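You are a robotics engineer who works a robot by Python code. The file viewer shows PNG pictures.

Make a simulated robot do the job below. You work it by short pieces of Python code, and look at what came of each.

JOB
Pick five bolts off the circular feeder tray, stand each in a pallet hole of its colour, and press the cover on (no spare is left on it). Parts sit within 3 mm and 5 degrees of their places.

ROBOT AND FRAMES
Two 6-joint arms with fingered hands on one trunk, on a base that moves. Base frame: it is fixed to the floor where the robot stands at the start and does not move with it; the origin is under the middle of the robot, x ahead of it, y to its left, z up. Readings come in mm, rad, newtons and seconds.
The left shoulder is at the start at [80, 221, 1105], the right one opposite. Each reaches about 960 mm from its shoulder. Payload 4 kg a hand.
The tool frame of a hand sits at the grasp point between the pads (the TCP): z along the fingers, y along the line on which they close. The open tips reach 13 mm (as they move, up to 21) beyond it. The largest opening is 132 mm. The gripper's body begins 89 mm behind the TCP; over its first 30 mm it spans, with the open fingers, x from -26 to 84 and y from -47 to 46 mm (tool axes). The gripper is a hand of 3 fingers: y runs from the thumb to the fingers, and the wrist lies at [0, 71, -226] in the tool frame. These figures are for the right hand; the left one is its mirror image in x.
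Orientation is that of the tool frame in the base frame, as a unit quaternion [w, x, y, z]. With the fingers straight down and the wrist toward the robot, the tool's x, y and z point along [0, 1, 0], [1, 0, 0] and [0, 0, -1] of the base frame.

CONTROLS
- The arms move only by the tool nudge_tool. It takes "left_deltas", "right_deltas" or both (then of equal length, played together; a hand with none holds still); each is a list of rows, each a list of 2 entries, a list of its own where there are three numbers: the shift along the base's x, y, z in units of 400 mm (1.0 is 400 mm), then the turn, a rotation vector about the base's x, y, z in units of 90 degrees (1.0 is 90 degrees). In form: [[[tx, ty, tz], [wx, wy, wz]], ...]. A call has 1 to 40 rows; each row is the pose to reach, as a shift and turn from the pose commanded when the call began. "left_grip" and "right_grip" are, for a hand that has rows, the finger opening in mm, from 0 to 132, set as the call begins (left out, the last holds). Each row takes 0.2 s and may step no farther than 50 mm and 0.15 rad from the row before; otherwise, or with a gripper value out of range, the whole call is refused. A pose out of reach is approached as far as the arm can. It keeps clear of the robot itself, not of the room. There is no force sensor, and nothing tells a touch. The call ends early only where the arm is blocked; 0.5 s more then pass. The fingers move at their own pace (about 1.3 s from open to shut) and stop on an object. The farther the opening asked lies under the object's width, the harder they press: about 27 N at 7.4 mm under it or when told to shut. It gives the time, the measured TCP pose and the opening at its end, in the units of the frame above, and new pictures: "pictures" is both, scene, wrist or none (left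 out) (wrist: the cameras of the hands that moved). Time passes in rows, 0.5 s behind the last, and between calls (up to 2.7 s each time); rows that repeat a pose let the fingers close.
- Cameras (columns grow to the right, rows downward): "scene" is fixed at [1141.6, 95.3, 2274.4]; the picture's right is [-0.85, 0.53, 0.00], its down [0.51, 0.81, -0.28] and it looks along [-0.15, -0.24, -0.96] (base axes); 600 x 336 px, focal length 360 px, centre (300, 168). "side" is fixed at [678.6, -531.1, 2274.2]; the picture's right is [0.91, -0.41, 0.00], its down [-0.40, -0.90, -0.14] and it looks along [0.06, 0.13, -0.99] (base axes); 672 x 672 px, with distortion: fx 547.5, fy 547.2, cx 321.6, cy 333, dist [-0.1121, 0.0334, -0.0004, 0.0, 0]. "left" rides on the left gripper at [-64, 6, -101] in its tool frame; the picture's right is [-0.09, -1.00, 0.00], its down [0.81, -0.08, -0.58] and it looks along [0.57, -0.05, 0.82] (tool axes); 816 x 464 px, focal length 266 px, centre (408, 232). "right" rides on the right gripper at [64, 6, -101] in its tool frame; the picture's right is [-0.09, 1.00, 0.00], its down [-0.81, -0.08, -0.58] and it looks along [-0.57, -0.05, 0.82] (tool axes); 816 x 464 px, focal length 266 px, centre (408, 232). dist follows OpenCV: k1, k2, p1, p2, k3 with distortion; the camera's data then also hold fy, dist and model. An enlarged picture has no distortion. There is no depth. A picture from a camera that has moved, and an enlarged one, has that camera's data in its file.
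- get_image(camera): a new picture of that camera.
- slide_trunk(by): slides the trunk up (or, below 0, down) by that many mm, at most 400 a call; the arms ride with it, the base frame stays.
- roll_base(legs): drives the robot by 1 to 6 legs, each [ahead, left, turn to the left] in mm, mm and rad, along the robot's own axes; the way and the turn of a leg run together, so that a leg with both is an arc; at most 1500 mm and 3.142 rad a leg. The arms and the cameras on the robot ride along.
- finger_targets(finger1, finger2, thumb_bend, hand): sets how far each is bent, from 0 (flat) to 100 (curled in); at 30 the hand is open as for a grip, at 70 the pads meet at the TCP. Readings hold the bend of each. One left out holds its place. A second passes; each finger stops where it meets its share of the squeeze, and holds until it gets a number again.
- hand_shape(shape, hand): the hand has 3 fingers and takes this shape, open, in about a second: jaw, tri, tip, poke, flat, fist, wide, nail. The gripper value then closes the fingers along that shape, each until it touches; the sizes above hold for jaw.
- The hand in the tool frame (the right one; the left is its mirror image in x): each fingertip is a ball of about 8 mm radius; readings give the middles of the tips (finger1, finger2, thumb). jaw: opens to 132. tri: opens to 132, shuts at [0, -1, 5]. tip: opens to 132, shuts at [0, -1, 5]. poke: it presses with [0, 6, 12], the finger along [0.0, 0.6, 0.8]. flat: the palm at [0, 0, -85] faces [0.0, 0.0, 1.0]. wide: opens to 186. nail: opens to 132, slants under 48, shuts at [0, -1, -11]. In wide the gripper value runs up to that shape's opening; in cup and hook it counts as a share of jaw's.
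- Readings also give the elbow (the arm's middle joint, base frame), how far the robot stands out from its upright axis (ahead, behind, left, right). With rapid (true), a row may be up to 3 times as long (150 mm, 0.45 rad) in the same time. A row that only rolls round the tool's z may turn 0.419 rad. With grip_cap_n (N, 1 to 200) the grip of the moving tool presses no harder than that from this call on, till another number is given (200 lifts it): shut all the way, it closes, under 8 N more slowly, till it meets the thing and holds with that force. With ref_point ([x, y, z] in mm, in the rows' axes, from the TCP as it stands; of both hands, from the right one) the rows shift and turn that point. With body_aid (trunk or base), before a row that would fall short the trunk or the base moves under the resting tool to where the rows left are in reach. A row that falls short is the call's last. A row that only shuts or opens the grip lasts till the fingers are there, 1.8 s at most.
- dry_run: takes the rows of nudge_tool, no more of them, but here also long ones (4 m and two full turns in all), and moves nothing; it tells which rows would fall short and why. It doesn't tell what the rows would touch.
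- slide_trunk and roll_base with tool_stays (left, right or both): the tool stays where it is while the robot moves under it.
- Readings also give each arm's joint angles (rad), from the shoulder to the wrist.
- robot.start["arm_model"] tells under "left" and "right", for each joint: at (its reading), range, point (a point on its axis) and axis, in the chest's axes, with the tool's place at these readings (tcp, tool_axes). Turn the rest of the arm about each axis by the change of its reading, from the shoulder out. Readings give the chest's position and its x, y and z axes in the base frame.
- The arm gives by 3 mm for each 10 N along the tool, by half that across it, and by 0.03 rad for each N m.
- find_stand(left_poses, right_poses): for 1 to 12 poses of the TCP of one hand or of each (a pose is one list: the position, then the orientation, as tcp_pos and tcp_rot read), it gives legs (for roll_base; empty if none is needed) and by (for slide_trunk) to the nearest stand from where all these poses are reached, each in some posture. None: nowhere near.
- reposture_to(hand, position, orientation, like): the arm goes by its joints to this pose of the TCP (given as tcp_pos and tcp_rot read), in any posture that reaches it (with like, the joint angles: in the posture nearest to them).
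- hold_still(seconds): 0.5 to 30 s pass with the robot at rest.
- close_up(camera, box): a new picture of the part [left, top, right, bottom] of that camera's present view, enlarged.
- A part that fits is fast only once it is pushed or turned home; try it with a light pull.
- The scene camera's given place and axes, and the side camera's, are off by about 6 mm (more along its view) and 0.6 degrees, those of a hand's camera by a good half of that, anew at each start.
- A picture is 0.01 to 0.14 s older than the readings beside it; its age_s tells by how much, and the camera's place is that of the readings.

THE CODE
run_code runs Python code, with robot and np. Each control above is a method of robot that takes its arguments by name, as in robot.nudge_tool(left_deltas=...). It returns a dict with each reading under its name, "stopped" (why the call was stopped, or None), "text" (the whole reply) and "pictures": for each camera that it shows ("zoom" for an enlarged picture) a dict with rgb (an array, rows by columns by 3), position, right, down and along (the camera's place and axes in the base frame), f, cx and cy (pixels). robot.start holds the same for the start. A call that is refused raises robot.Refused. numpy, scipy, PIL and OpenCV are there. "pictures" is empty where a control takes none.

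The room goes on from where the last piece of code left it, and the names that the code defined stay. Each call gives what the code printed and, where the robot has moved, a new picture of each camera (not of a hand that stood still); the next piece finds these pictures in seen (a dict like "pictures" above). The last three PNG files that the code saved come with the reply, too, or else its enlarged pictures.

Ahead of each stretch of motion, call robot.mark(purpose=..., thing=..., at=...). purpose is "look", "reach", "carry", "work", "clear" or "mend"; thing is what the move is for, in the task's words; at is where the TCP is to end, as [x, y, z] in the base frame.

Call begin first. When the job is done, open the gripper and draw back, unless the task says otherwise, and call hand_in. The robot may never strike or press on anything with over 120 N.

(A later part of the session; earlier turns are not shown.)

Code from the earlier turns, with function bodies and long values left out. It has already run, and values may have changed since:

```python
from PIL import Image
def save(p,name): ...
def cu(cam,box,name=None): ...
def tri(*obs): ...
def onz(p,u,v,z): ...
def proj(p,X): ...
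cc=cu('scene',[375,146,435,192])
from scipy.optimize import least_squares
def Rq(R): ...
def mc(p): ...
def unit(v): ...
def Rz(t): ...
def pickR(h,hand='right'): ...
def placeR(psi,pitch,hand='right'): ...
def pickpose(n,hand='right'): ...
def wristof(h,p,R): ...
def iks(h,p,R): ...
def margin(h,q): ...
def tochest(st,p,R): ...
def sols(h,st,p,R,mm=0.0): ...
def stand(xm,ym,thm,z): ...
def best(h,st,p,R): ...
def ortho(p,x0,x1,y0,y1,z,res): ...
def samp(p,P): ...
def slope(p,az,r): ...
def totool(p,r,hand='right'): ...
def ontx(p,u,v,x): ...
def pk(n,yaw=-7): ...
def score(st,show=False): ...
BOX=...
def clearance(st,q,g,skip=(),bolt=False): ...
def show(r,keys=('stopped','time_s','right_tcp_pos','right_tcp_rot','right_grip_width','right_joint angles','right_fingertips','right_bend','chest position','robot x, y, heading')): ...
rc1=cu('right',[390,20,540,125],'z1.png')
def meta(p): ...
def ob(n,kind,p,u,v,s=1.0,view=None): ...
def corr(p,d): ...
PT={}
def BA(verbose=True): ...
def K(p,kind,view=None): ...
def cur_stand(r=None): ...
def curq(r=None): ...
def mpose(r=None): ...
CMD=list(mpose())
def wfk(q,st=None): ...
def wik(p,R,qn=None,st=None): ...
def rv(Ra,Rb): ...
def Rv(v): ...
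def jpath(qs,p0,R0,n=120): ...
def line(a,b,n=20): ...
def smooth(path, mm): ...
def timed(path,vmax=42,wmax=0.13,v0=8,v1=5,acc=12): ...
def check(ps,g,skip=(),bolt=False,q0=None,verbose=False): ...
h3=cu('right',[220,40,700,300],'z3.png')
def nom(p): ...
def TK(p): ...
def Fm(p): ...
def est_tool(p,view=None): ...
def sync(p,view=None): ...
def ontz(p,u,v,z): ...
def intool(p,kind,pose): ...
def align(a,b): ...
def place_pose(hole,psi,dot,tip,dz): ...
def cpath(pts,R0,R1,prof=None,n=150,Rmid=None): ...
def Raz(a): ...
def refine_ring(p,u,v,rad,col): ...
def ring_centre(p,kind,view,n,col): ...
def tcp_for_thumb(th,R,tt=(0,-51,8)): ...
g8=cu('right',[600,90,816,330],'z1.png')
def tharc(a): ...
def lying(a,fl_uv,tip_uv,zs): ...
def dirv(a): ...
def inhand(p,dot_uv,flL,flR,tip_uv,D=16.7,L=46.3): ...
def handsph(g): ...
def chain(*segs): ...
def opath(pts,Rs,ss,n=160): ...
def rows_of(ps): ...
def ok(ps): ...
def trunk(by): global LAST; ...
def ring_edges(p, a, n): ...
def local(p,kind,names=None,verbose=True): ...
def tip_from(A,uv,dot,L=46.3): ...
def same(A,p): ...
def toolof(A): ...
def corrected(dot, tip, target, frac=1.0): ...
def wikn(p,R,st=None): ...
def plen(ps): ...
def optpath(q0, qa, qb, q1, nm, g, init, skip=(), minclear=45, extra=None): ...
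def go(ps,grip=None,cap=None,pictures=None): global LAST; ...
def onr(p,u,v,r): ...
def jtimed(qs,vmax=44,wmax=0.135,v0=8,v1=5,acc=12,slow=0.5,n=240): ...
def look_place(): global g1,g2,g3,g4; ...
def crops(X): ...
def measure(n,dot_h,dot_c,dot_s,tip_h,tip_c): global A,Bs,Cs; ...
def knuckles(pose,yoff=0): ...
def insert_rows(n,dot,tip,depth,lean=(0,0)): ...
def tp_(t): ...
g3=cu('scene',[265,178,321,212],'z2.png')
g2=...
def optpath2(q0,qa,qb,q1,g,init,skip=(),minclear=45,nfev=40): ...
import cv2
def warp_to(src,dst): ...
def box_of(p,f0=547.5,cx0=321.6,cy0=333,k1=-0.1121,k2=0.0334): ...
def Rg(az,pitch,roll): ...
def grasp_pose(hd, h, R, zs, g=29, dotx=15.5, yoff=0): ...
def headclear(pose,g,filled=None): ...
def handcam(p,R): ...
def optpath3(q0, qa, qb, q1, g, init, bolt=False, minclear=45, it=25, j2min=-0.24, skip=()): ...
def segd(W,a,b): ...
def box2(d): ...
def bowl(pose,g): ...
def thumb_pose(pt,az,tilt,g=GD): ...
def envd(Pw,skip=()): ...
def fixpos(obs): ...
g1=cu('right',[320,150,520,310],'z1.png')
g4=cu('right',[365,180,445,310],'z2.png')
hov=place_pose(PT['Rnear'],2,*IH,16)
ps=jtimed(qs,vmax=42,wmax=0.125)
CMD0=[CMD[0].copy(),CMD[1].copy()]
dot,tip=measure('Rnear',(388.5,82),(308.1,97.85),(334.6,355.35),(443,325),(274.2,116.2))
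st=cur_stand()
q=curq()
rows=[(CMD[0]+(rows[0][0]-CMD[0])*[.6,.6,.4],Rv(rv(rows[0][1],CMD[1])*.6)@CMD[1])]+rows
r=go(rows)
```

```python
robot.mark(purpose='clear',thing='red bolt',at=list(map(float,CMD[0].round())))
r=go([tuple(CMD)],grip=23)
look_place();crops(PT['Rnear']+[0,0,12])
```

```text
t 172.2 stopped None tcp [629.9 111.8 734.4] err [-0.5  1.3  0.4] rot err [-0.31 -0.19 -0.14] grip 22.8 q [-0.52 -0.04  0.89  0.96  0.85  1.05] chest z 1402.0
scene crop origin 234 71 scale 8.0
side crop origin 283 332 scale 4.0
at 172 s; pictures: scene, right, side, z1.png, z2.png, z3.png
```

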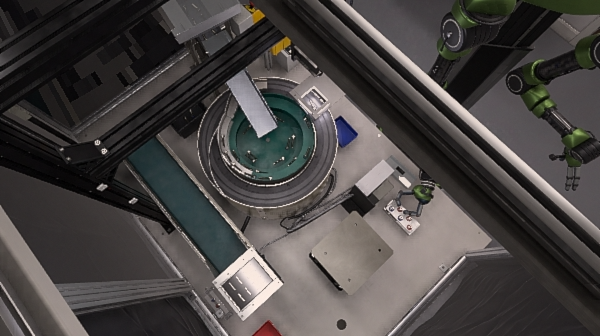

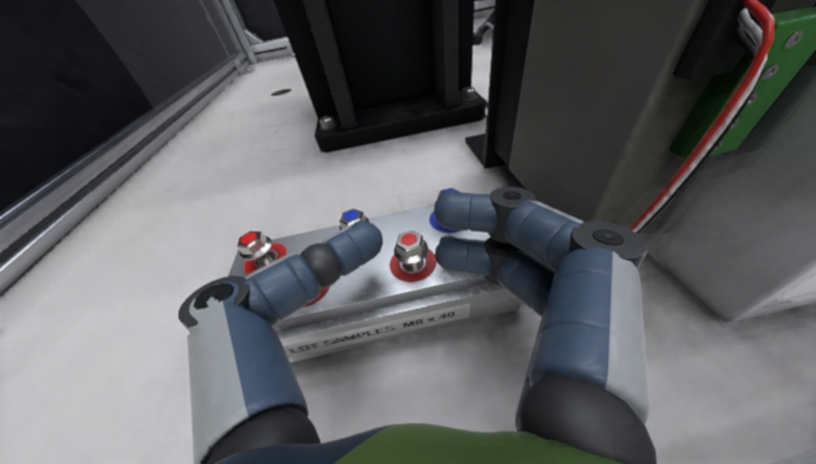

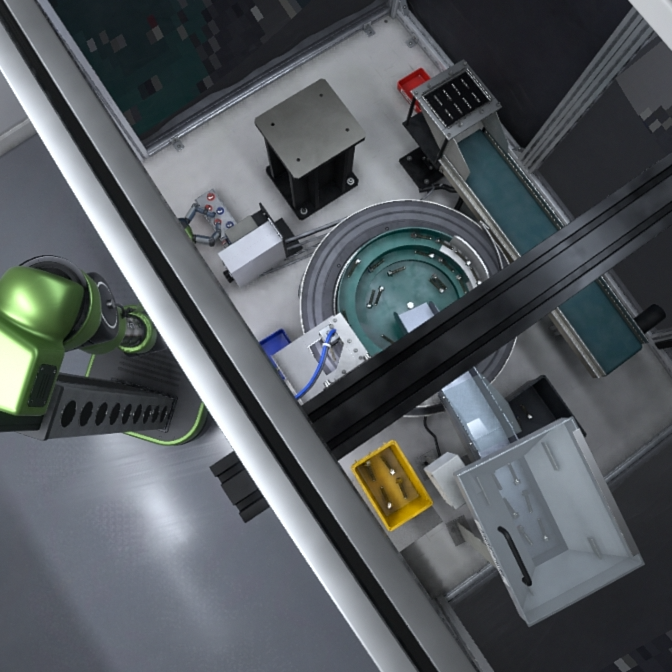

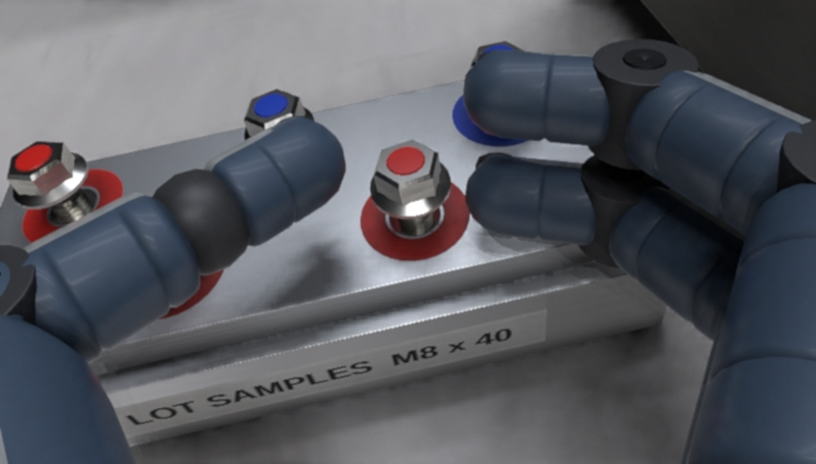

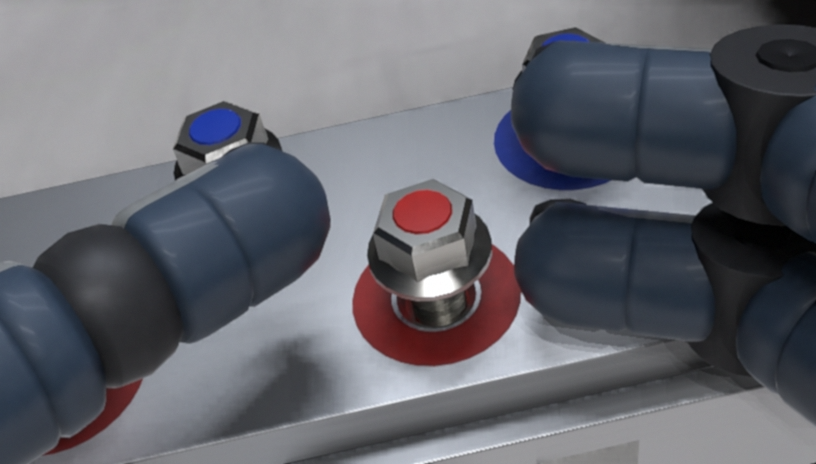

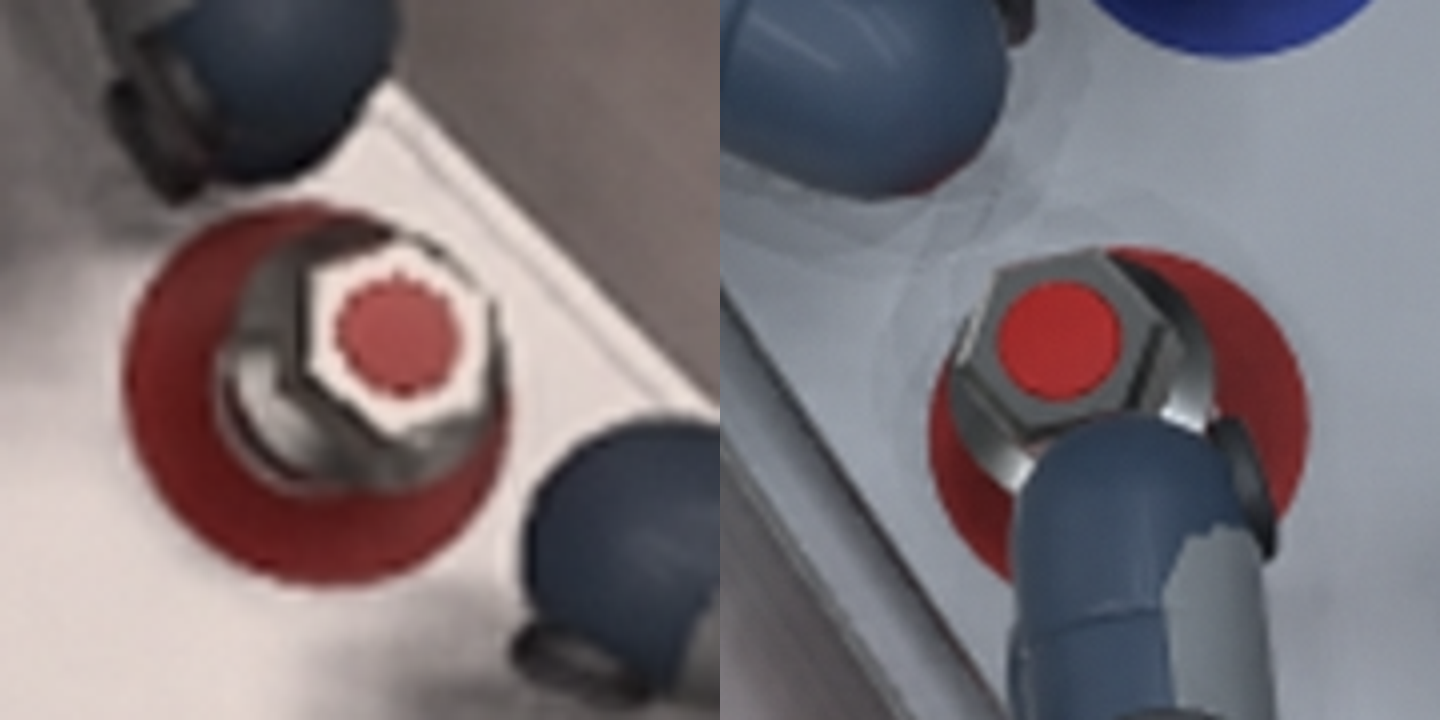

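```python
A=local(g1,'hand',verbose=False);Bs=local(g2,'scene',verbose=False);Cs=local(g3,'side',verbose=False)
d_,r_=tri((same(A,g4),422,211),(Bs,234+398/8-.4,71+338/8-.4),(Cs,283+339/4-.4,332+341/4-.4));print(d_-PT['Rnear'],r_)
FILLED=['Rfar','Bmid','Rmid','Bend','Rnear'];CMD[0]=toolof(A)[0];print(CMD[0],mpose()[0])
Xc=np.array([520,-35,720.]);L=[]
for n,p in list(globals().items()):
    if isinstance(p,dict) and 'rgb' in p and 'position' in p and 300<p['position'][2]<2500 and abs(p['position'][0])>100:
        u,v=proj(p,Xc);fr=(Xc-p['position'])@p['along'];h_,w_=p['rgb'].shape[:2]
        if fr>0 and 0<u<w_ and 0<v<h_ and p['f']/fr>0.9:L.append(n);print(n,np.round(p['position']),round(u),round(v),round(p['f']/fr,1))
ims=[cv2.putText(np.ascontiguousarray(cv2.resize(np.asarray(globals()[n]['rgb']).astype(np.uint8),(520,296))),n,(5,20),0,0.7,(255,255,0),2) for n in L]
while len(ims)%3:ims.append(np.zeros_like(ims[0]))
Image.fromarray(np.vstack([np.hstack(ims[i:i+3]) for i in range(0,len(ims),3)])).save('f1.png')
```

```text
[-0.65 -0.41 18.12] [0.1, 0.1, 0.1]
[630.42 110.27 734.07] [629.9 111.8 734.4]
s1 [ 679. -531. 2274.] 140 657 1.9
s3 [ 679. -531. 2274.] 214 417 0.9
cc [1142.   95. 2274.] 276 175 1.6
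rc1 [ 428.   -7. 1539.] 233 280 1.6
h3 [ 738. -334. 1146.] 705 168 1.1
Sc [1144.   99. 2282.] 299 1 1.2
k2 [1142.   95. 2274.] 585 240 1.1
g8 [ 654. -240.  844.] 740 317 3.2
k5 [1142.   95. 2274.] 453 240 1.1
n3 [1142.   95. 2274.] 546 294 1.9
at 172 s; pictures: f1.png
```

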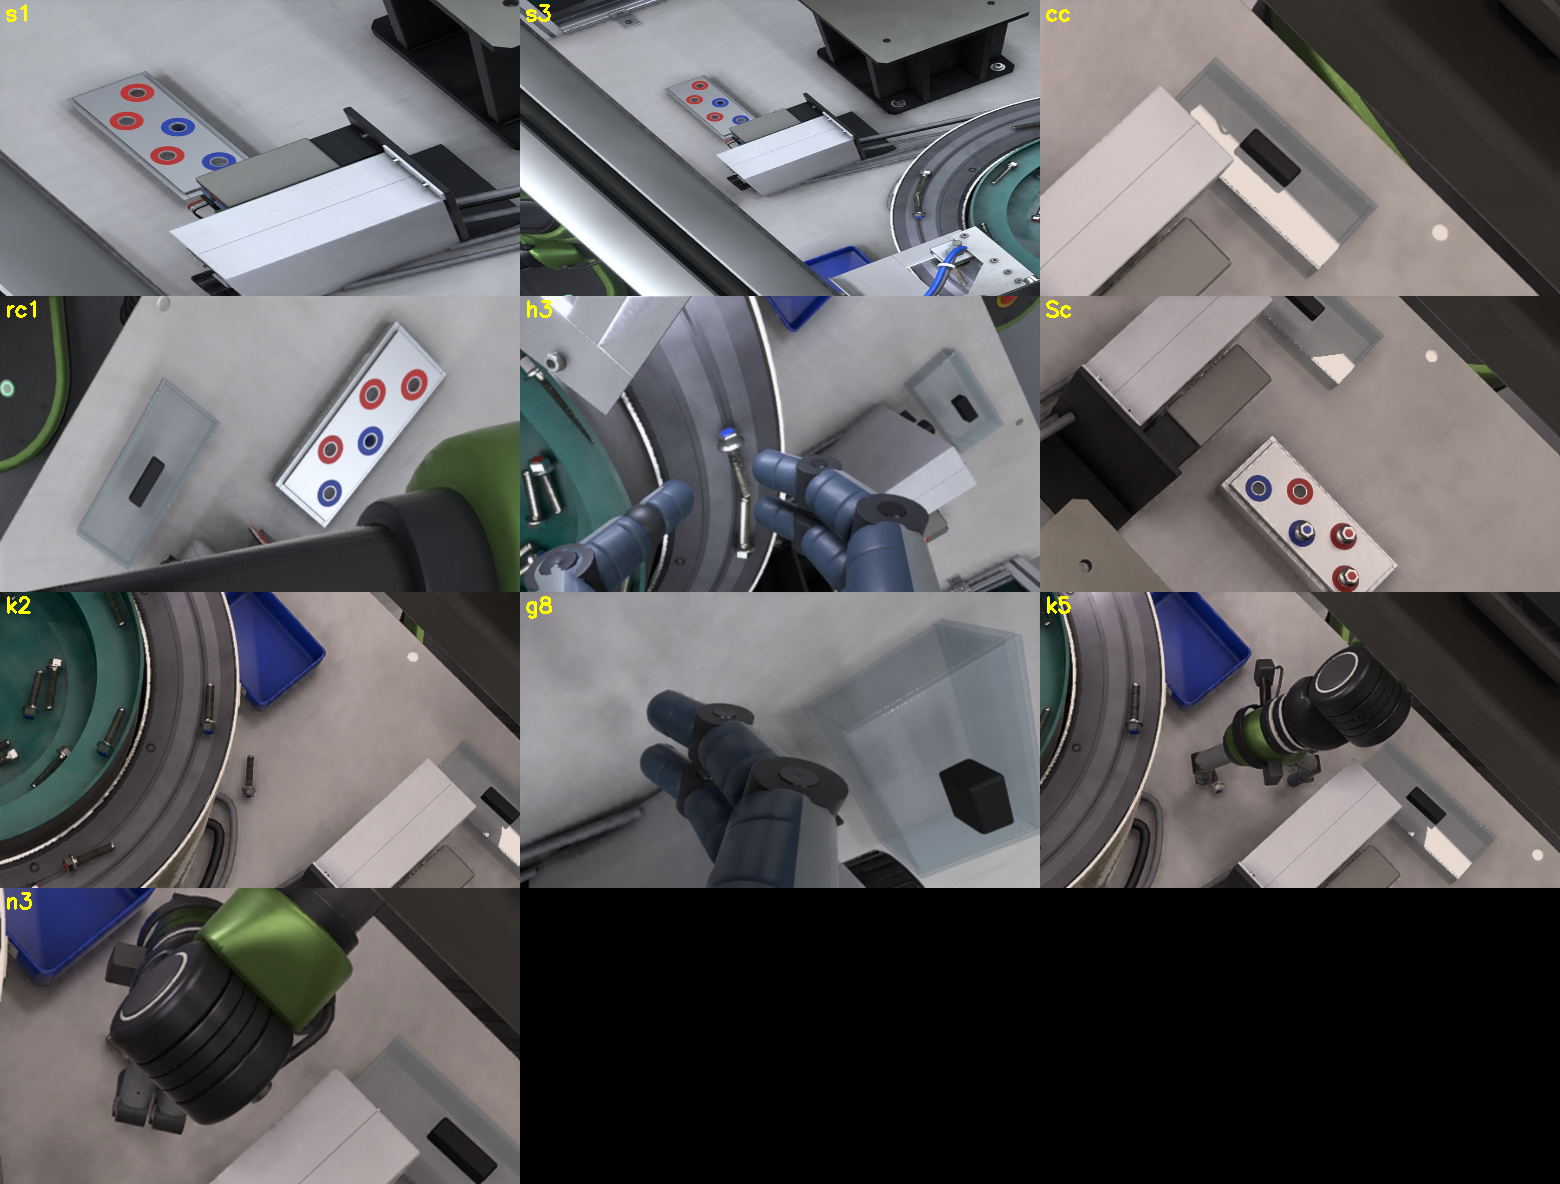

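```python
save(g8,'f1.png')
Image.fromarray(np.asarray(cc['rgb']).astype(np.uint8)).resize((1200,672),Image.BICUBIC).save('f2.png')
Image.fromarray(np.asarray(rc1['rgb']).astype(np.uint8)).resize((1632,928),Image.BICUBIC).save('f3.png')
print(rc1['rgb'].shape,cc['rgb'].shape)
```

```text
(464, 816, 3) (336, 600, 3)
at 172 s; pictures: f1.png, f2.png, f3.png
```

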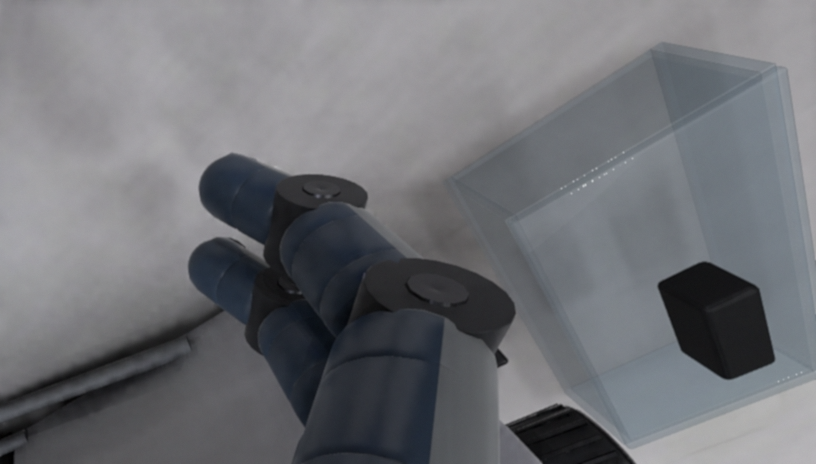

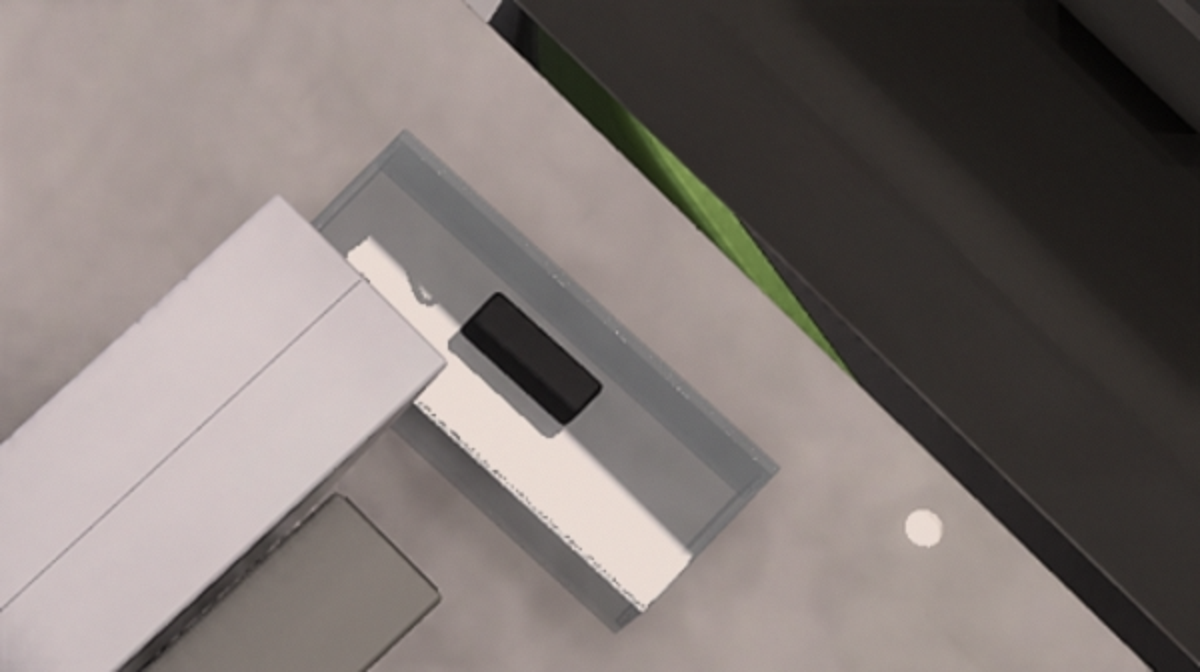

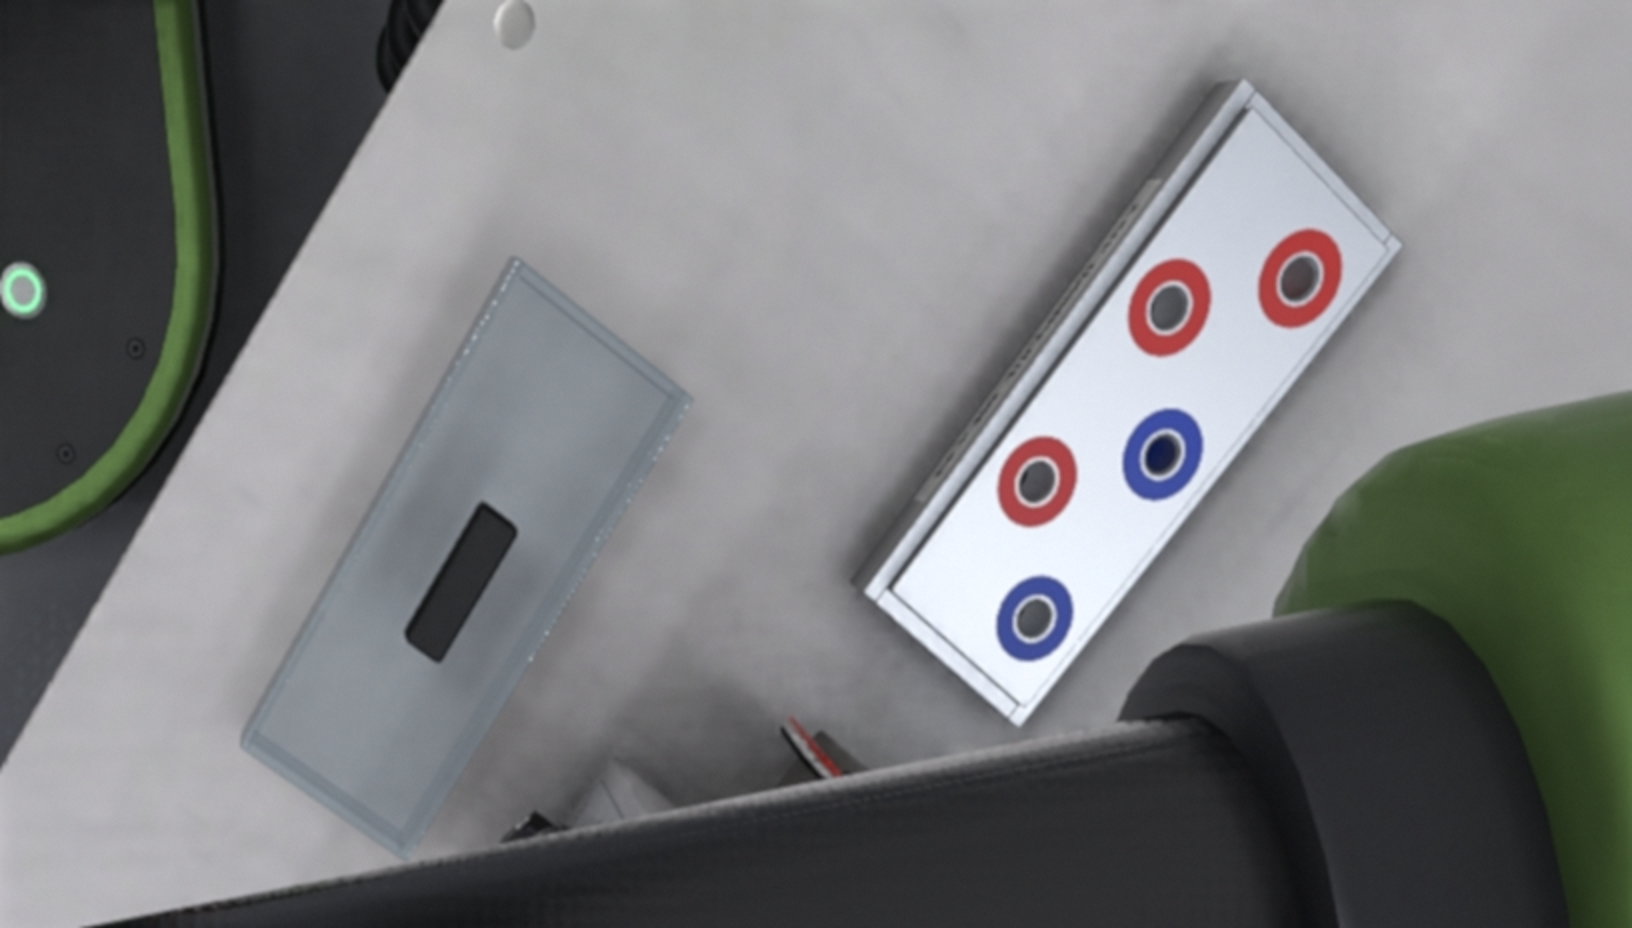

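```python
Ar=local(rc1,'hand',verbose=True);Cc=same(Bs,cc);Ag=K(g8,'hand')
H2=lambda u,v:(u/2-.25,v/2-.25)
def corner(c,yaw,L,W,fb,lr,z):
    ax=np.array([np.cos(yaw),np.sin(yaw),0]);ay=np.array([-np.sin(yaw),np.cos(yaw),0]);return np.r_[c[:2],0]+ax*fb*W/2+ay*lr*L/2+[0,0,z]
O=[('r','T',-1,1,H2(515,257)),('r','T',1,1,H2(693,400)),('r','T',-1,-1,H2(241,741)),('r','B',1,-1,H2(405,858)),
   ('c','T',-1,-1,H2(404,130)),('c','T',-1,1,H2(780,467)),('c','T',1,1,H2(643,610)),('c','B',1,1,H2(616,632)),
   ('g','T',-1,-1,(785,67)),('g','T',1,-1,(507,218)),('g','T',1,1,(632,447)),('g','B',-1,-1,(662,42)),('g','B',1,-1,(447,179)),
   ('r','H',-1,1,H2(482,501)),('r','H',1,1,H2(519,530)),('r','H',1,-1,H2(441,663)),('r','H',-1,-1,H2(403,634)),
   ('c','H',-1,-1,H2(498,290)),('c','H',-1,1,H2(605,387)),('c','h',1,1,H2(565,428)),('c','h',1,-1,H2(459,330)),
   ('g','h',1,-1,(656,285)),('g','h',-1,-1,(706,260)),('g','H',1,-1,(706,312)),('g','H',-1,-1,(760,288)),('g','H',1,1,(727,382)),('g','H',-1,1,(777,361))]
def f(x):
    cx,cy,yaw,L,W,z0,Hh,l,w,hh=x[:10];cams={'r':Ar,'c':Cc,'g':corr(Ag,np.r_[x[10:16]])};out=[]
    for cam,k,fb,lr,uv in O:
        X=corner([cx,cy],yaw,*((L,W) if k in 'TB' else (l,w)),fb,lr,{'B':z0,'T':z0+Hh,'h':z0+Hh,'H':z0+Hh+hh}[k]);a=cams[cam]
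        out+=list((proj(a,X)-uv)*((X-a['position'])@a['along'])/a['f'])
    return np.r_[out,x[10:16]/3]
s=least_squares(f,[520,-35,.22,152,68,680,35,43,12,14,0,0,0,0,0,0],loss='soft_l1',f_scale=.5);CV=s.x;print(s.x.round(2),np.degrees(s.x[2]),np.abs(s.fun[:-6]).reshape(-1,2).max(1).round(1))
ztop=PT['Rfar'][2]
P_=[onz(Ar,*H2(*uv),ztop) for uv in ((1254,107),(1387,246),(1020,707),(893,591))];print('inner',[p.round(1) for p in P_],[np.linalg.norm(P_[i]-P_[i-1]).round(1) for i in range(4)],np.mean(P_,0))
P_=[onz(Ar,*H2(*uv),ztop-8) for uv in ((1244,81),(1403,243),(1018,727),(864,594))];print('outer',[p.round(1) for p in P_],[np.linalg.norm(P_[i]-P_[i-1]).round(1) for i in range(4)],np.mean(P_,0))
print(PT)
```

```text
hand {'Rfar': 72, 'Rmid': 72, 'Bmid': 72, 'Rnear': 72, 'Bend': 72} [-0.31 -0.01 -1.52  0.13  0.47  0.17] rms 0.11731277097022799
hand {'Rfar': 72, 'Rmid': 72, 'Bmid': 72, 'Rnear': 72, 'Bend': 72} [-0.19 -0.15 -0.08 -0.19  0.15  0.16] rms 0.11602127382366535
[518.45 -32.7    0.23 154.48  64.37 678.87  31.58  42.82  13.19  15.69  -0.91  -0.59   0.83   0.27  -0.85  -0.1 ] 12.93319172659249 [0.7 1.  1.4 6.5 0.3 0.2 0.7 0.1 1.  2.1 0.8 0.3 0.8 0.4 0.2 0.4 0.8 0.3 0.5 0.9 1.  1.2 0.9 0.2 0.5 0.3 0.2]
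inner [array([589.9, 207.1, 713.3]), array([645.4, 217.2, 713.3]), array([671.5,  70.7, 713.3]), array([616.3,  61.5, 713.3])] [np.float64(148.0), np.float64(56.3), np.float64(148.8), np.float64(56.0)] [630.78 139.14 713.28]
outer [array([584.4, 210.3, 705.3]), array([650.1, 223.1, 705.3]), array([678.3,  67.6, 705.3]), array([612.4,  55.1, 705.3])] [np.float64(157.7), np.float64(67.0), np.float64(158.0), np.float64(67.1)] [631.32 139.01 705.28]
{'Bend': array([653.58,  88.6 , 713.3 ]), 'Bmid': array([643.95, 141.66, 713.37]), 'Rfar': array([634.41, 194.85, 713.28]), 'Rmid': array([613.66, 163.72, 713.15]), 'Rnear': array([623.28, 110.52, 713.18]), 'center': array([ 983.95, -381.79,  970.6 ]), 'ped h2': array([860.52, 186.56, 987.47]), 'ped h3': array([1007.27,  214.16,  988.91]), 'ped hole': array([881.57,  68.67, 989.6 ]), 'plate corner': array([ 797.02, -337.46, 1027.09]), 'screw': array([ 863.65, -222.63,  980.06]), 'screw2': array([1011.47, -183.6 ,  980.67]), 'tablebolt': array([429.51,  73.73, 677.71]), 'b1dot': array([ 767.43, -289.47,  988.79]), 'edot': array([ 890.25, -345.42,  964.12]), 'pscrew': array([ 794.96, -361.44, 1033.45]), 'o_f1': array([11.92, 74.06,  5.3 ]), 'o_th': array([ -0.23, -75.16,   3.89]), 't_f1': array([11.74, 21.34,  5.11]), 't_f2': array([-11.78,  21.38,   5.4 ]), 't_th': array([  0.15, -21.95,   4.26]), 'red1 head': array([1018.77, -164.7 ,  989.52]), 'red1 tip': array([1065.74, -168.31,  985.75]), 'red2 head': array([ 988.49, -169.95,  989.16]), 'red2 tip': array([ 941.15, -163.59,  986.3 ]), 'r2dot': array([ 988.38, -168.54,  988.19])}
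at 172 s; pictures: none, as the robot has not moved
```

```python
Image.fromarray(np.asarray(h3['rgb']).astype(np.uint8)[100:400,520:816]).resize((888,900),Image.BICUBIC).save('f1.png')
f2=cu('side',[210,245,255,290],'f2.png')
Image.fromarray(np.asarray(rc1['rgb']).astype(np.uint8)[340:440,230:450]).resize((1100,500),Image.BICUBIC).save('f3.png')
for az in (-77,):
    for tl in (0,-6,6,12):
        R=Rg(az,0,tl);p=np.array([518.5,-32.7,720.5])-R@[0,0,-11.4];q=wik(p,R)
        print(az,tl,p,q,{n:(round(v[0]),v[1]) for n,v in clearance(cur_stand(),q,26).items() if v[0]<30})
        print(robot.dry_run(right_deltas=rows_of([(p+[0,0,80],R),(p,R)]))['text'].split('\n')[0])
```

```text
-77 0 [518.5 -32.7 709.1] [-0.24 -0.46  1.8   2.49  0.97  1.17] {'ctrl': (10, 38), 'cover': (-2, 36), 'knob': (8, 45), 'handle': (3, 36)}
every row is in reach
-77 -6 [517.34 -32.97 709.16] [-0.15 -0.43  1.8   2.64  1.    1.01] {'ctrl': (8, 38), 'cover': (-4, 36), 'knob': (1, 45), 'handle': (3, 36), 'wire': (27, 38)}
every row is in reach
-77 6 [519.66 -32.43 709.16] [-0.34 -0.49  1.79  2.33  0.97  1.36] {'ctrl': (13, 38), 'cover': (-4, 18), 'knob': (14, 38), 'handle': (3, 36)}
every row is in reach
-77 12 [520.81 -32.17 709.35] [-0.44 -0.5   1.76  2.17  1.02  1.54] {'table': (30, 18), 'ctrl': (17, 38), 'cover': (-6, 18), 'knob': (13, 38), 'handle': (2, 36)}
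every row is in reach
at 172 s; pictures: scene, side, f1.png, f2.png, f3.png
```

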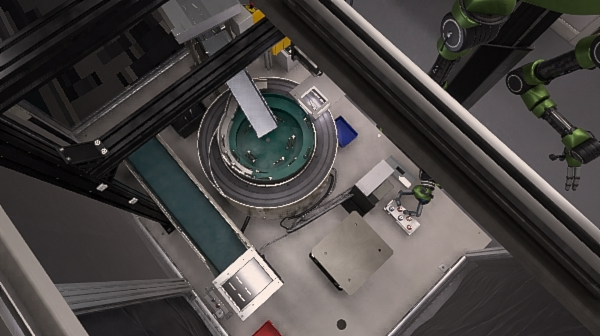

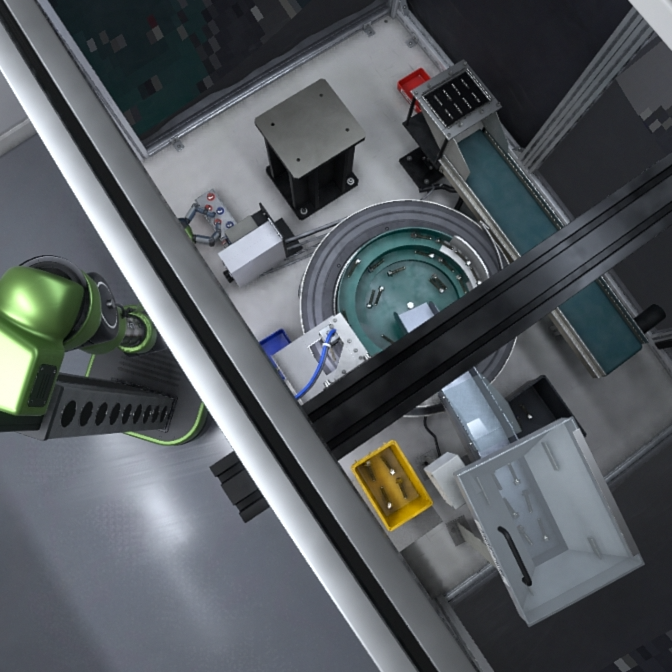

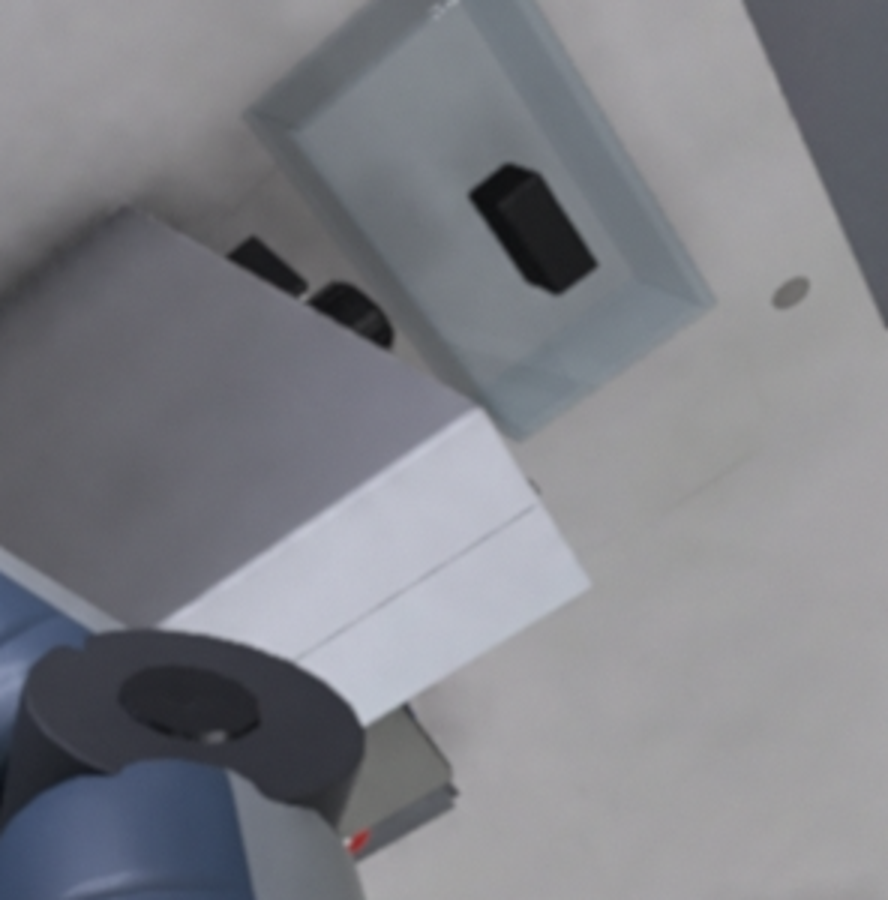

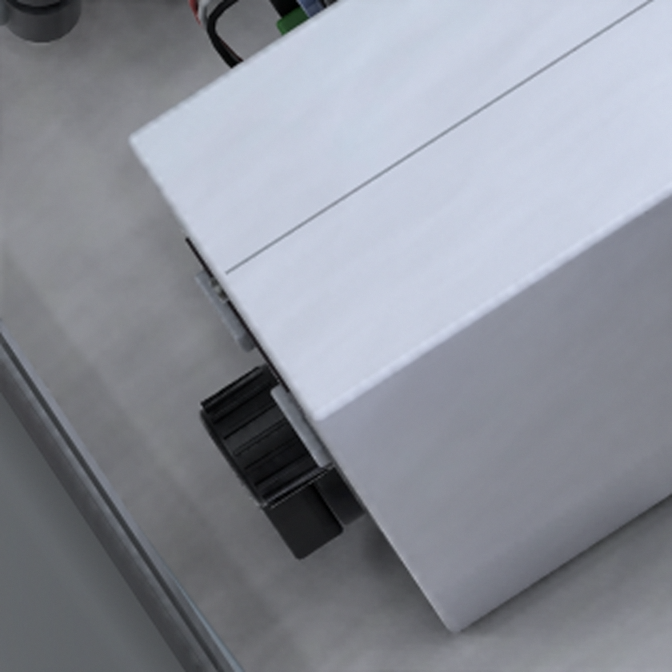

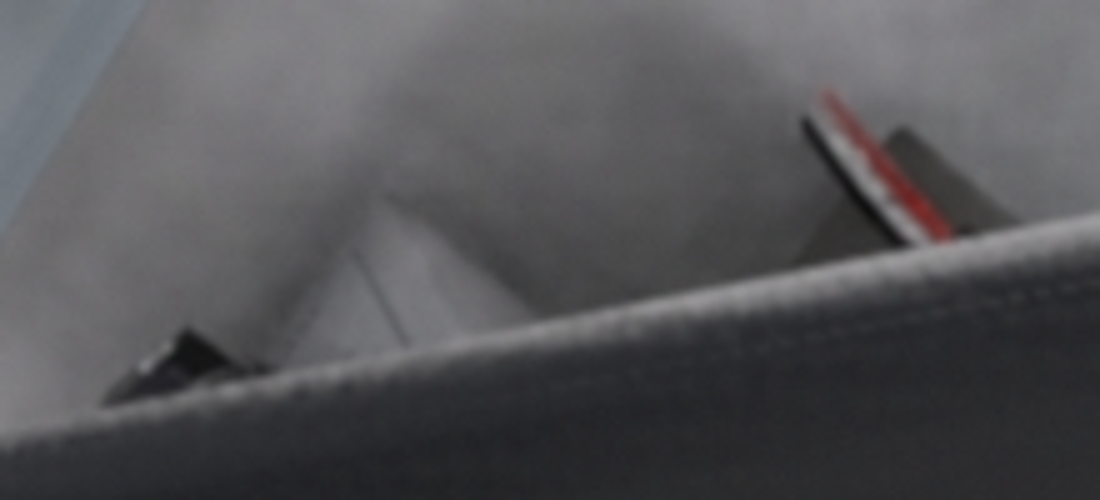

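```python
Sd=same(Cs,f2);print('box top corners',mc(onz(Sd,130,138,869)),mc(onz(Sd,320,419,869)),'knob',[mc(onz(Sd,*uv,z)).round() for uv in ((200,408),(266,507)) for z in (750,780)])
YC=np.degrees(CV[2]);HC0=np.array([CV[0],CV[1],CV[5]+CV[6]]);print(YC,HC0)
RC=Raz(YC-90);GC=(HC0+[0,0,-2.7+1.0],RC);HV=(GC[0]+[0,0,30],RC)
q0=curq();q1=wik(*HV)
qa=[wik(CMD[0]+[-1,0,24],CMD[1],q0)];qb=[wik(HV[0]+[-4,14,32],Rv(np.radians([4,-3,0]))@RC,q1)]
init=[qa[0]+(qb[0]-qa[0])*t+np.array([0,-.05,.25,0,0,0])*np.sin(np.pi*t) for t in (.33,.66)]
qs=optpath3(q0,qa,qb,q1,24,init,minclear=40,it=15,j2min=-0.52)
for q in qs: print(q,wfk(q)[0].round())
ps=jtimed(qs);ps[-1]=HV
check(ps,24,verbose=True);good=ok(ps)
q=q0;cl=[]
for p,R in ps:
    q=wik(p,R,q);cl.append(min((round(v[0]),n) for n,v in clearance(cur_stand(),q,24).items()))
print(cl)
```

```text
box top corners [ 583.55 -132.98  869.  ] [ 584.79 -199.12  869.  ] knob [array([ 566., -147.,  750.]), array([ 566., -156.,  780.]), array([ 566., -172.,  750.]), array([ 566., -181.,  780.])]
12.93319172659249 [518.45 -32.7  710.46]
cost 13.6 10
[-0.52 -0.04  0.89  0.96  0.85  1.05] [630. 110. 736.]
[-0.52 -0.1   1.05  1.03  0.8   0.94] [629. 110. 758.]
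[-1.06 -0.42  1.76  1.78  1.46  1.22] [491.   9. 806.]
[-0.54 -0.51  2.04  2.25  1.2   1.27] [511.  -1. 803.]
[-0.31 -0.52  2.01  2.46  1.06  1.2 ] [514. -19. 771.]
[-0.24 -0.49  1.91  2.52  1.04  1.12] [518. -33. 739.]
0 [-0.51 -0.08  0.99  0.99  0.81  0.99] [632. 110. 747.]
1 [-0.54 -0.14  1.13  1.08  0.8   0.92] [622. 109. 770.]
2 [-0.64 -0.2   1.26  1.18  0.88  0.91] [599. 103. 791.]
3 [-0.74 -0.25  1.36  1.28  0.99  0.94] [574.  92. 803.]
4 [-0.84 -0.29  1.45  1.38  1.1   0.98] [552.  77. 809.]
5 [-0.93 -0.33  1.52  1.47  1.2   1.04] [533.  61. 811.]
6 [-1.   -0.36  1.59  1.56  1.3   1.09] [517.  44. 810.]
7 [-1.04 -0.39  1.66  1.65  1.38  1.15] [504.  28. 808.]
8 [-1.06 -0.41  1.73  1.74  1.44  1.2 ] [494.  14. 806.]
9 [-1.04 -0.43  1.79  1.82  1.47  1.23] [489.   5. 805.]
10 [-0.99 -0.45  1.86  1.9   1.46  1.26] [488.   2. 806.]
11 [-0.9  -0.46  1.92  1.98  1.42  1.28] [491.   1. 807.]
12 [-0.79 -0.48  1.97  2.06  1.36  1.28] [497.   2. 808.]
13 [-0.67 -0.49  2.01  2.15  1.29  1.28] [505.   2. 807.]
14 [-0.54 -0.51  2.04  2.25  1.21  1.27] [511.  -1. 803.]
15 [-0.41 -0.53  2.05  2.37  1.12  1.25] [514.  -8. 791.]
16 [-0.3  -0.52  2.    2.47  1.06  1.2 ] [515. -20. 768.]
17 [-0.26 -0.5   1.94  2.5   1.04  1.14] [517. -28. 748.]
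18 [-0.24 -0.49  1.91  2.52  1.04  1.12] [518. -33. 739.]
rows 19 joint margin (np.float64(0.345), 18) max joint step 0.14 end q [-0.24 -0.49  1.91  2.52  1.04  1.12] {'table': (37, 'row', 0, 'sph', 49), 'grey': (40, 'row', 0, 'sph', 25), 'cover': (27, 'row', 0, 'sph', 33), 'pallet': (15, 'row', 0, 'sph', 28), 'heads': (-2, 'row', 0, 'sph', 27), 'handle': (14, 'row', 18, 'sph', 36), 'green': (38, 'row', 0, 'sph', 26), 'wire': (31, 'row', 18, 'sph', 38), 'ctrl': (10, 'row', 18, 'sph', 38), 'knob': (9, 'row', 18, 'sph', 45)}
every row is in reach
[(-2, 'heads'), (20, 'heads'), (45, 'wire'), (57, 'wire'), (66, 'handle'), (65, 'handle'), (63, 'handle'), (66, 'handle'), (70, 'handle'), (73, 'handle'), (76, 'handle'), (78, 'handle'), (76, 'knob'), (66, 'knob'), (51, 'ctrl'), (35, 'ctrl'), (21, 'ctrl'), (14, 'ctrl'), (9, 'knob')]
at 172 s; pictures: scene, side
```

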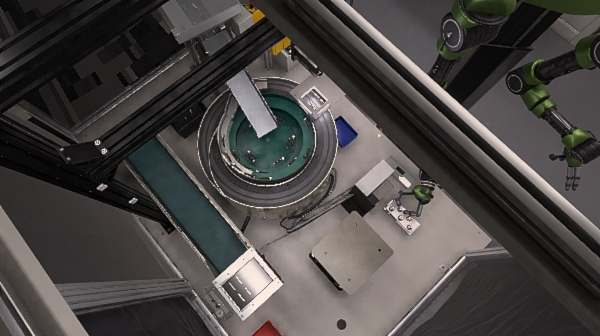

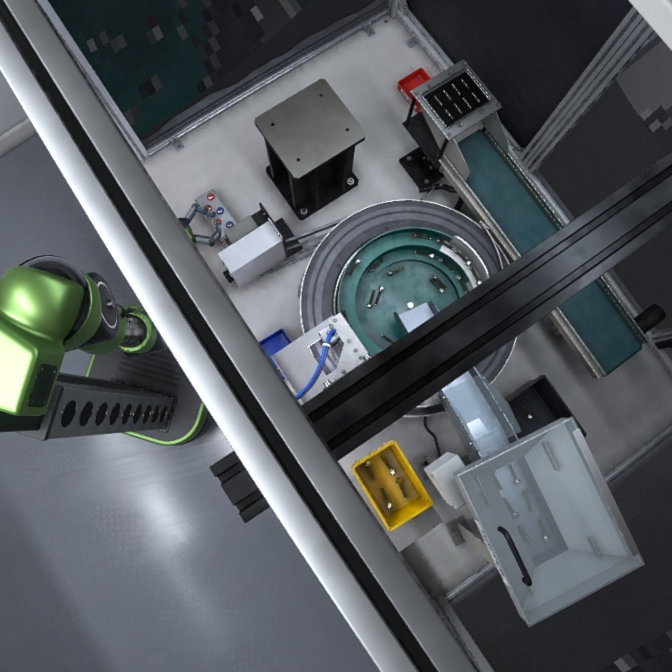

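```python
for mid in ([[-0.66,-0.27,1.45,1.45,0.92,0.95],[-0.58,-0.45,1.88,2.05,1.08,1.15]],[[-0.72,-0.28,1.45,1.42,1.0,0.98],[-0.68,-0.46,1.9,2.05,1.18,1.2]]):
    qs2=[q0]+qa+[np.array(x) for x in mid]+qb+[q1]
    ps2=jtimed(qs2);ps2[-1]=HV
    q=q0;cl=[]
    for p,R in ps2:
        q=wik(p,R,q);cl.append((tuple(p.round().astype(int).tolist()),)+min((round(v[0]),n) for n,v in clearance(cur_stand(),q,24).items()))
    print(len(ps2),cl);ok(ps2)
```

```text
18 [((631, 111, 748), -2, 'heads'), ((624, 107, 769), 19, 'heads'), ((612, 99, 780), 34, 'heads'), ((600, 89, 785), 35, 'wire'), ((589, 79, 786), 40, 'wire'), ((580, 69, 787), 44, 'wire'), ((572, 58, 788), 47, 'wire'), ((564, 48, 787), 48, 'handle'), ((558, 38, 786), 47, 'handle'), ((551, 28, 785), 46, 'handle'), ((545, 18, 785), 47, 'handle'), ((538, 10, 784), 50, 'handle'), ((531, 2, 784), 50, 'wire'), ((524, -5, 784), 43, 'ctrl'), ((518, -11, 782), 32, 'ctrl'), ((514, -19, 769), 21, 'ctrl'), ((517, -28, 749), 14, 'ctrl'), ((518, -33, 739), 9, 'knob')]
every row is in reach
19 [((631, 111, 747), -3, 'heads'), ((624, 108, 769), 19, 'heads'), ((609, 100, 783), 37, 'wire'), ((594, 89, 791), 39, 'wire'), ((582, 77, 794), 46, 'wire'), ((571, 66, 795), 50, 'wire'), ((561, 56, 795), 53, 'handle'), ((552, 46, 794), 51, 'handle'), ((543, 37, 792), 50, 'handle'), ((535, 28, 790), 50, 'handle'), ((528, 20, 789), 53, 'handle'), ((522, 13, 788), 55, 'handle'), ((517, 6, 788), 56, 'handle'), ((514, 1, 789), 59, 'handle'), ((512, -5, 789), 48, 'ctrl'), ((512, -11, 785), 34, 'ctrl'), ((515, -20, 767), 20, 'ctrl'), ((517, -29, 748), 13, 'ctrl'), ((518, -33, 739), 9, 'knob')]
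every row is in reach
at 172 s; pictures: scene, side
```

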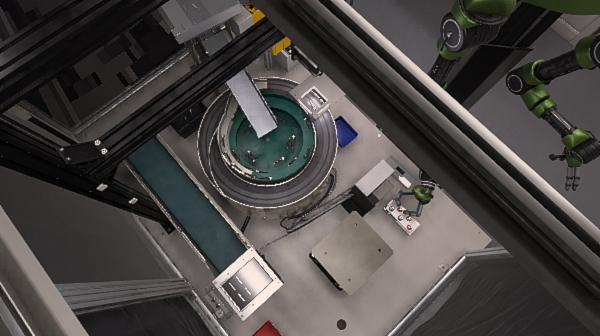

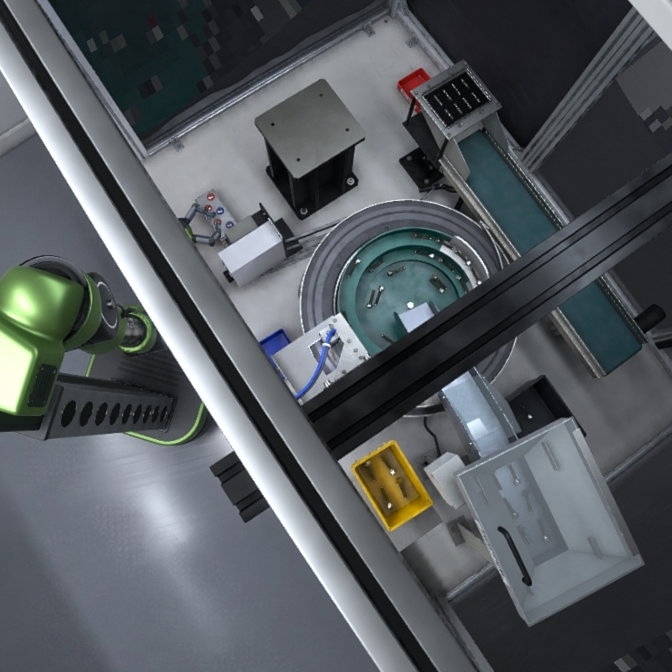

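```python
BOX['knob']=(563,584,-186,-143,700,800);BOX['ctrl']=(580,765,-201,-130,668,871)
mid=[[-0.66,-0.27,1.45,1.45,0.92,0.95],[-0.58,-0.45,1.88,2.05,1.08,1.15]]
ps2=jtimed([q0]+qa+[np.array(x) for x in mid]+qb+[q1]);ps2[-1]=HV
robot.mark(purpose='reach',thing='cover',at=list(map(float,GC[0].round())))
r=go(ps2)
g1=cu('right',[250,0,570,330],'z1.png');f2=cu('scene',[375,196,431,234],'f2.png')
```

```text
t 176.3 stopped None tcp [518.1 -33.6 738.7] err [-0.3 -0.9 -0.1] rot err [-0.09  0.07 -0.18] grip 22.9 q [-0.24 -0.49  1.91  2.52  1.04  1.12] chest z 1402.2
at 176 s; pictures: scene, right, side, z1.png, f2.png
```

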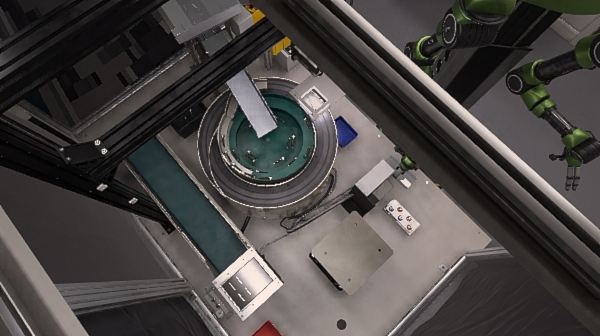

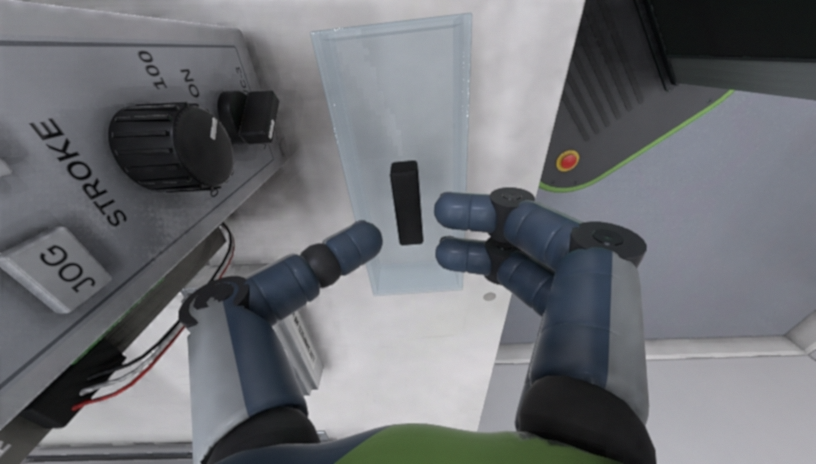

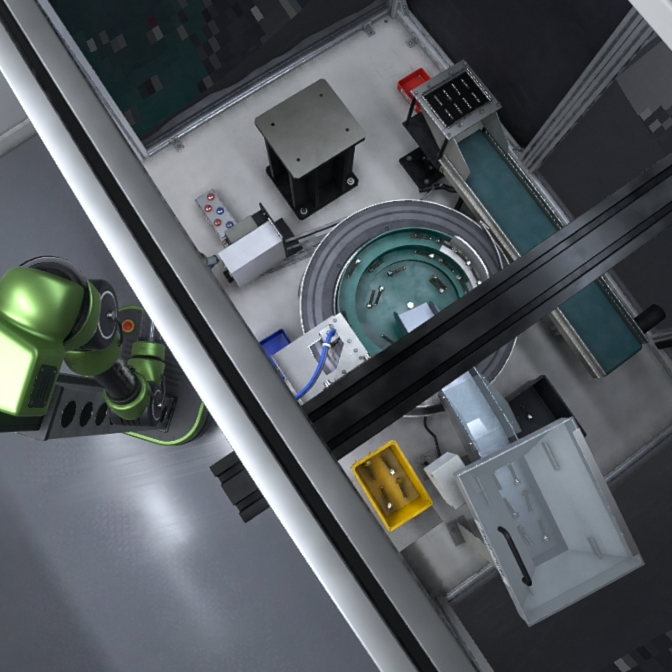

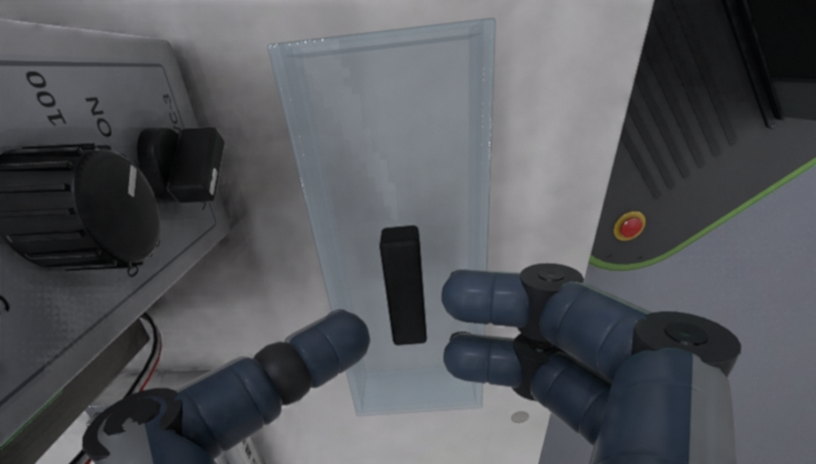

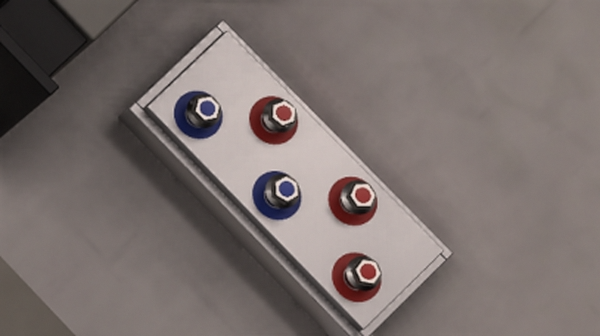

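```python
ga=cu('right',[300,0,490,108],'z1.png');gb=cu('right',[340,150,480,305],'z2.png')
def sharpen(p,name,lo=60,hi=200):
    a=np.asarray(p['rgb']).astype(float);Image.fromarray(np.clip((a-lo)/(hi-lo)*255,0,255).astype(np.uint8)).save(name)
gc=cu('right',[355,245,480,305]);sharpen(ga,'z1.png',110,200);sharpen(gc,'z3.png',110,200)
print(est_tool(ga)[0],mpose()[0],CMD[0])
```

```text
[518.08 -32.42 738.18] [518.1 -33.6 738.7] [518.45 -32.7  738.76]
at 176 s; pictures: z2.png, z1.png, z3.png
```

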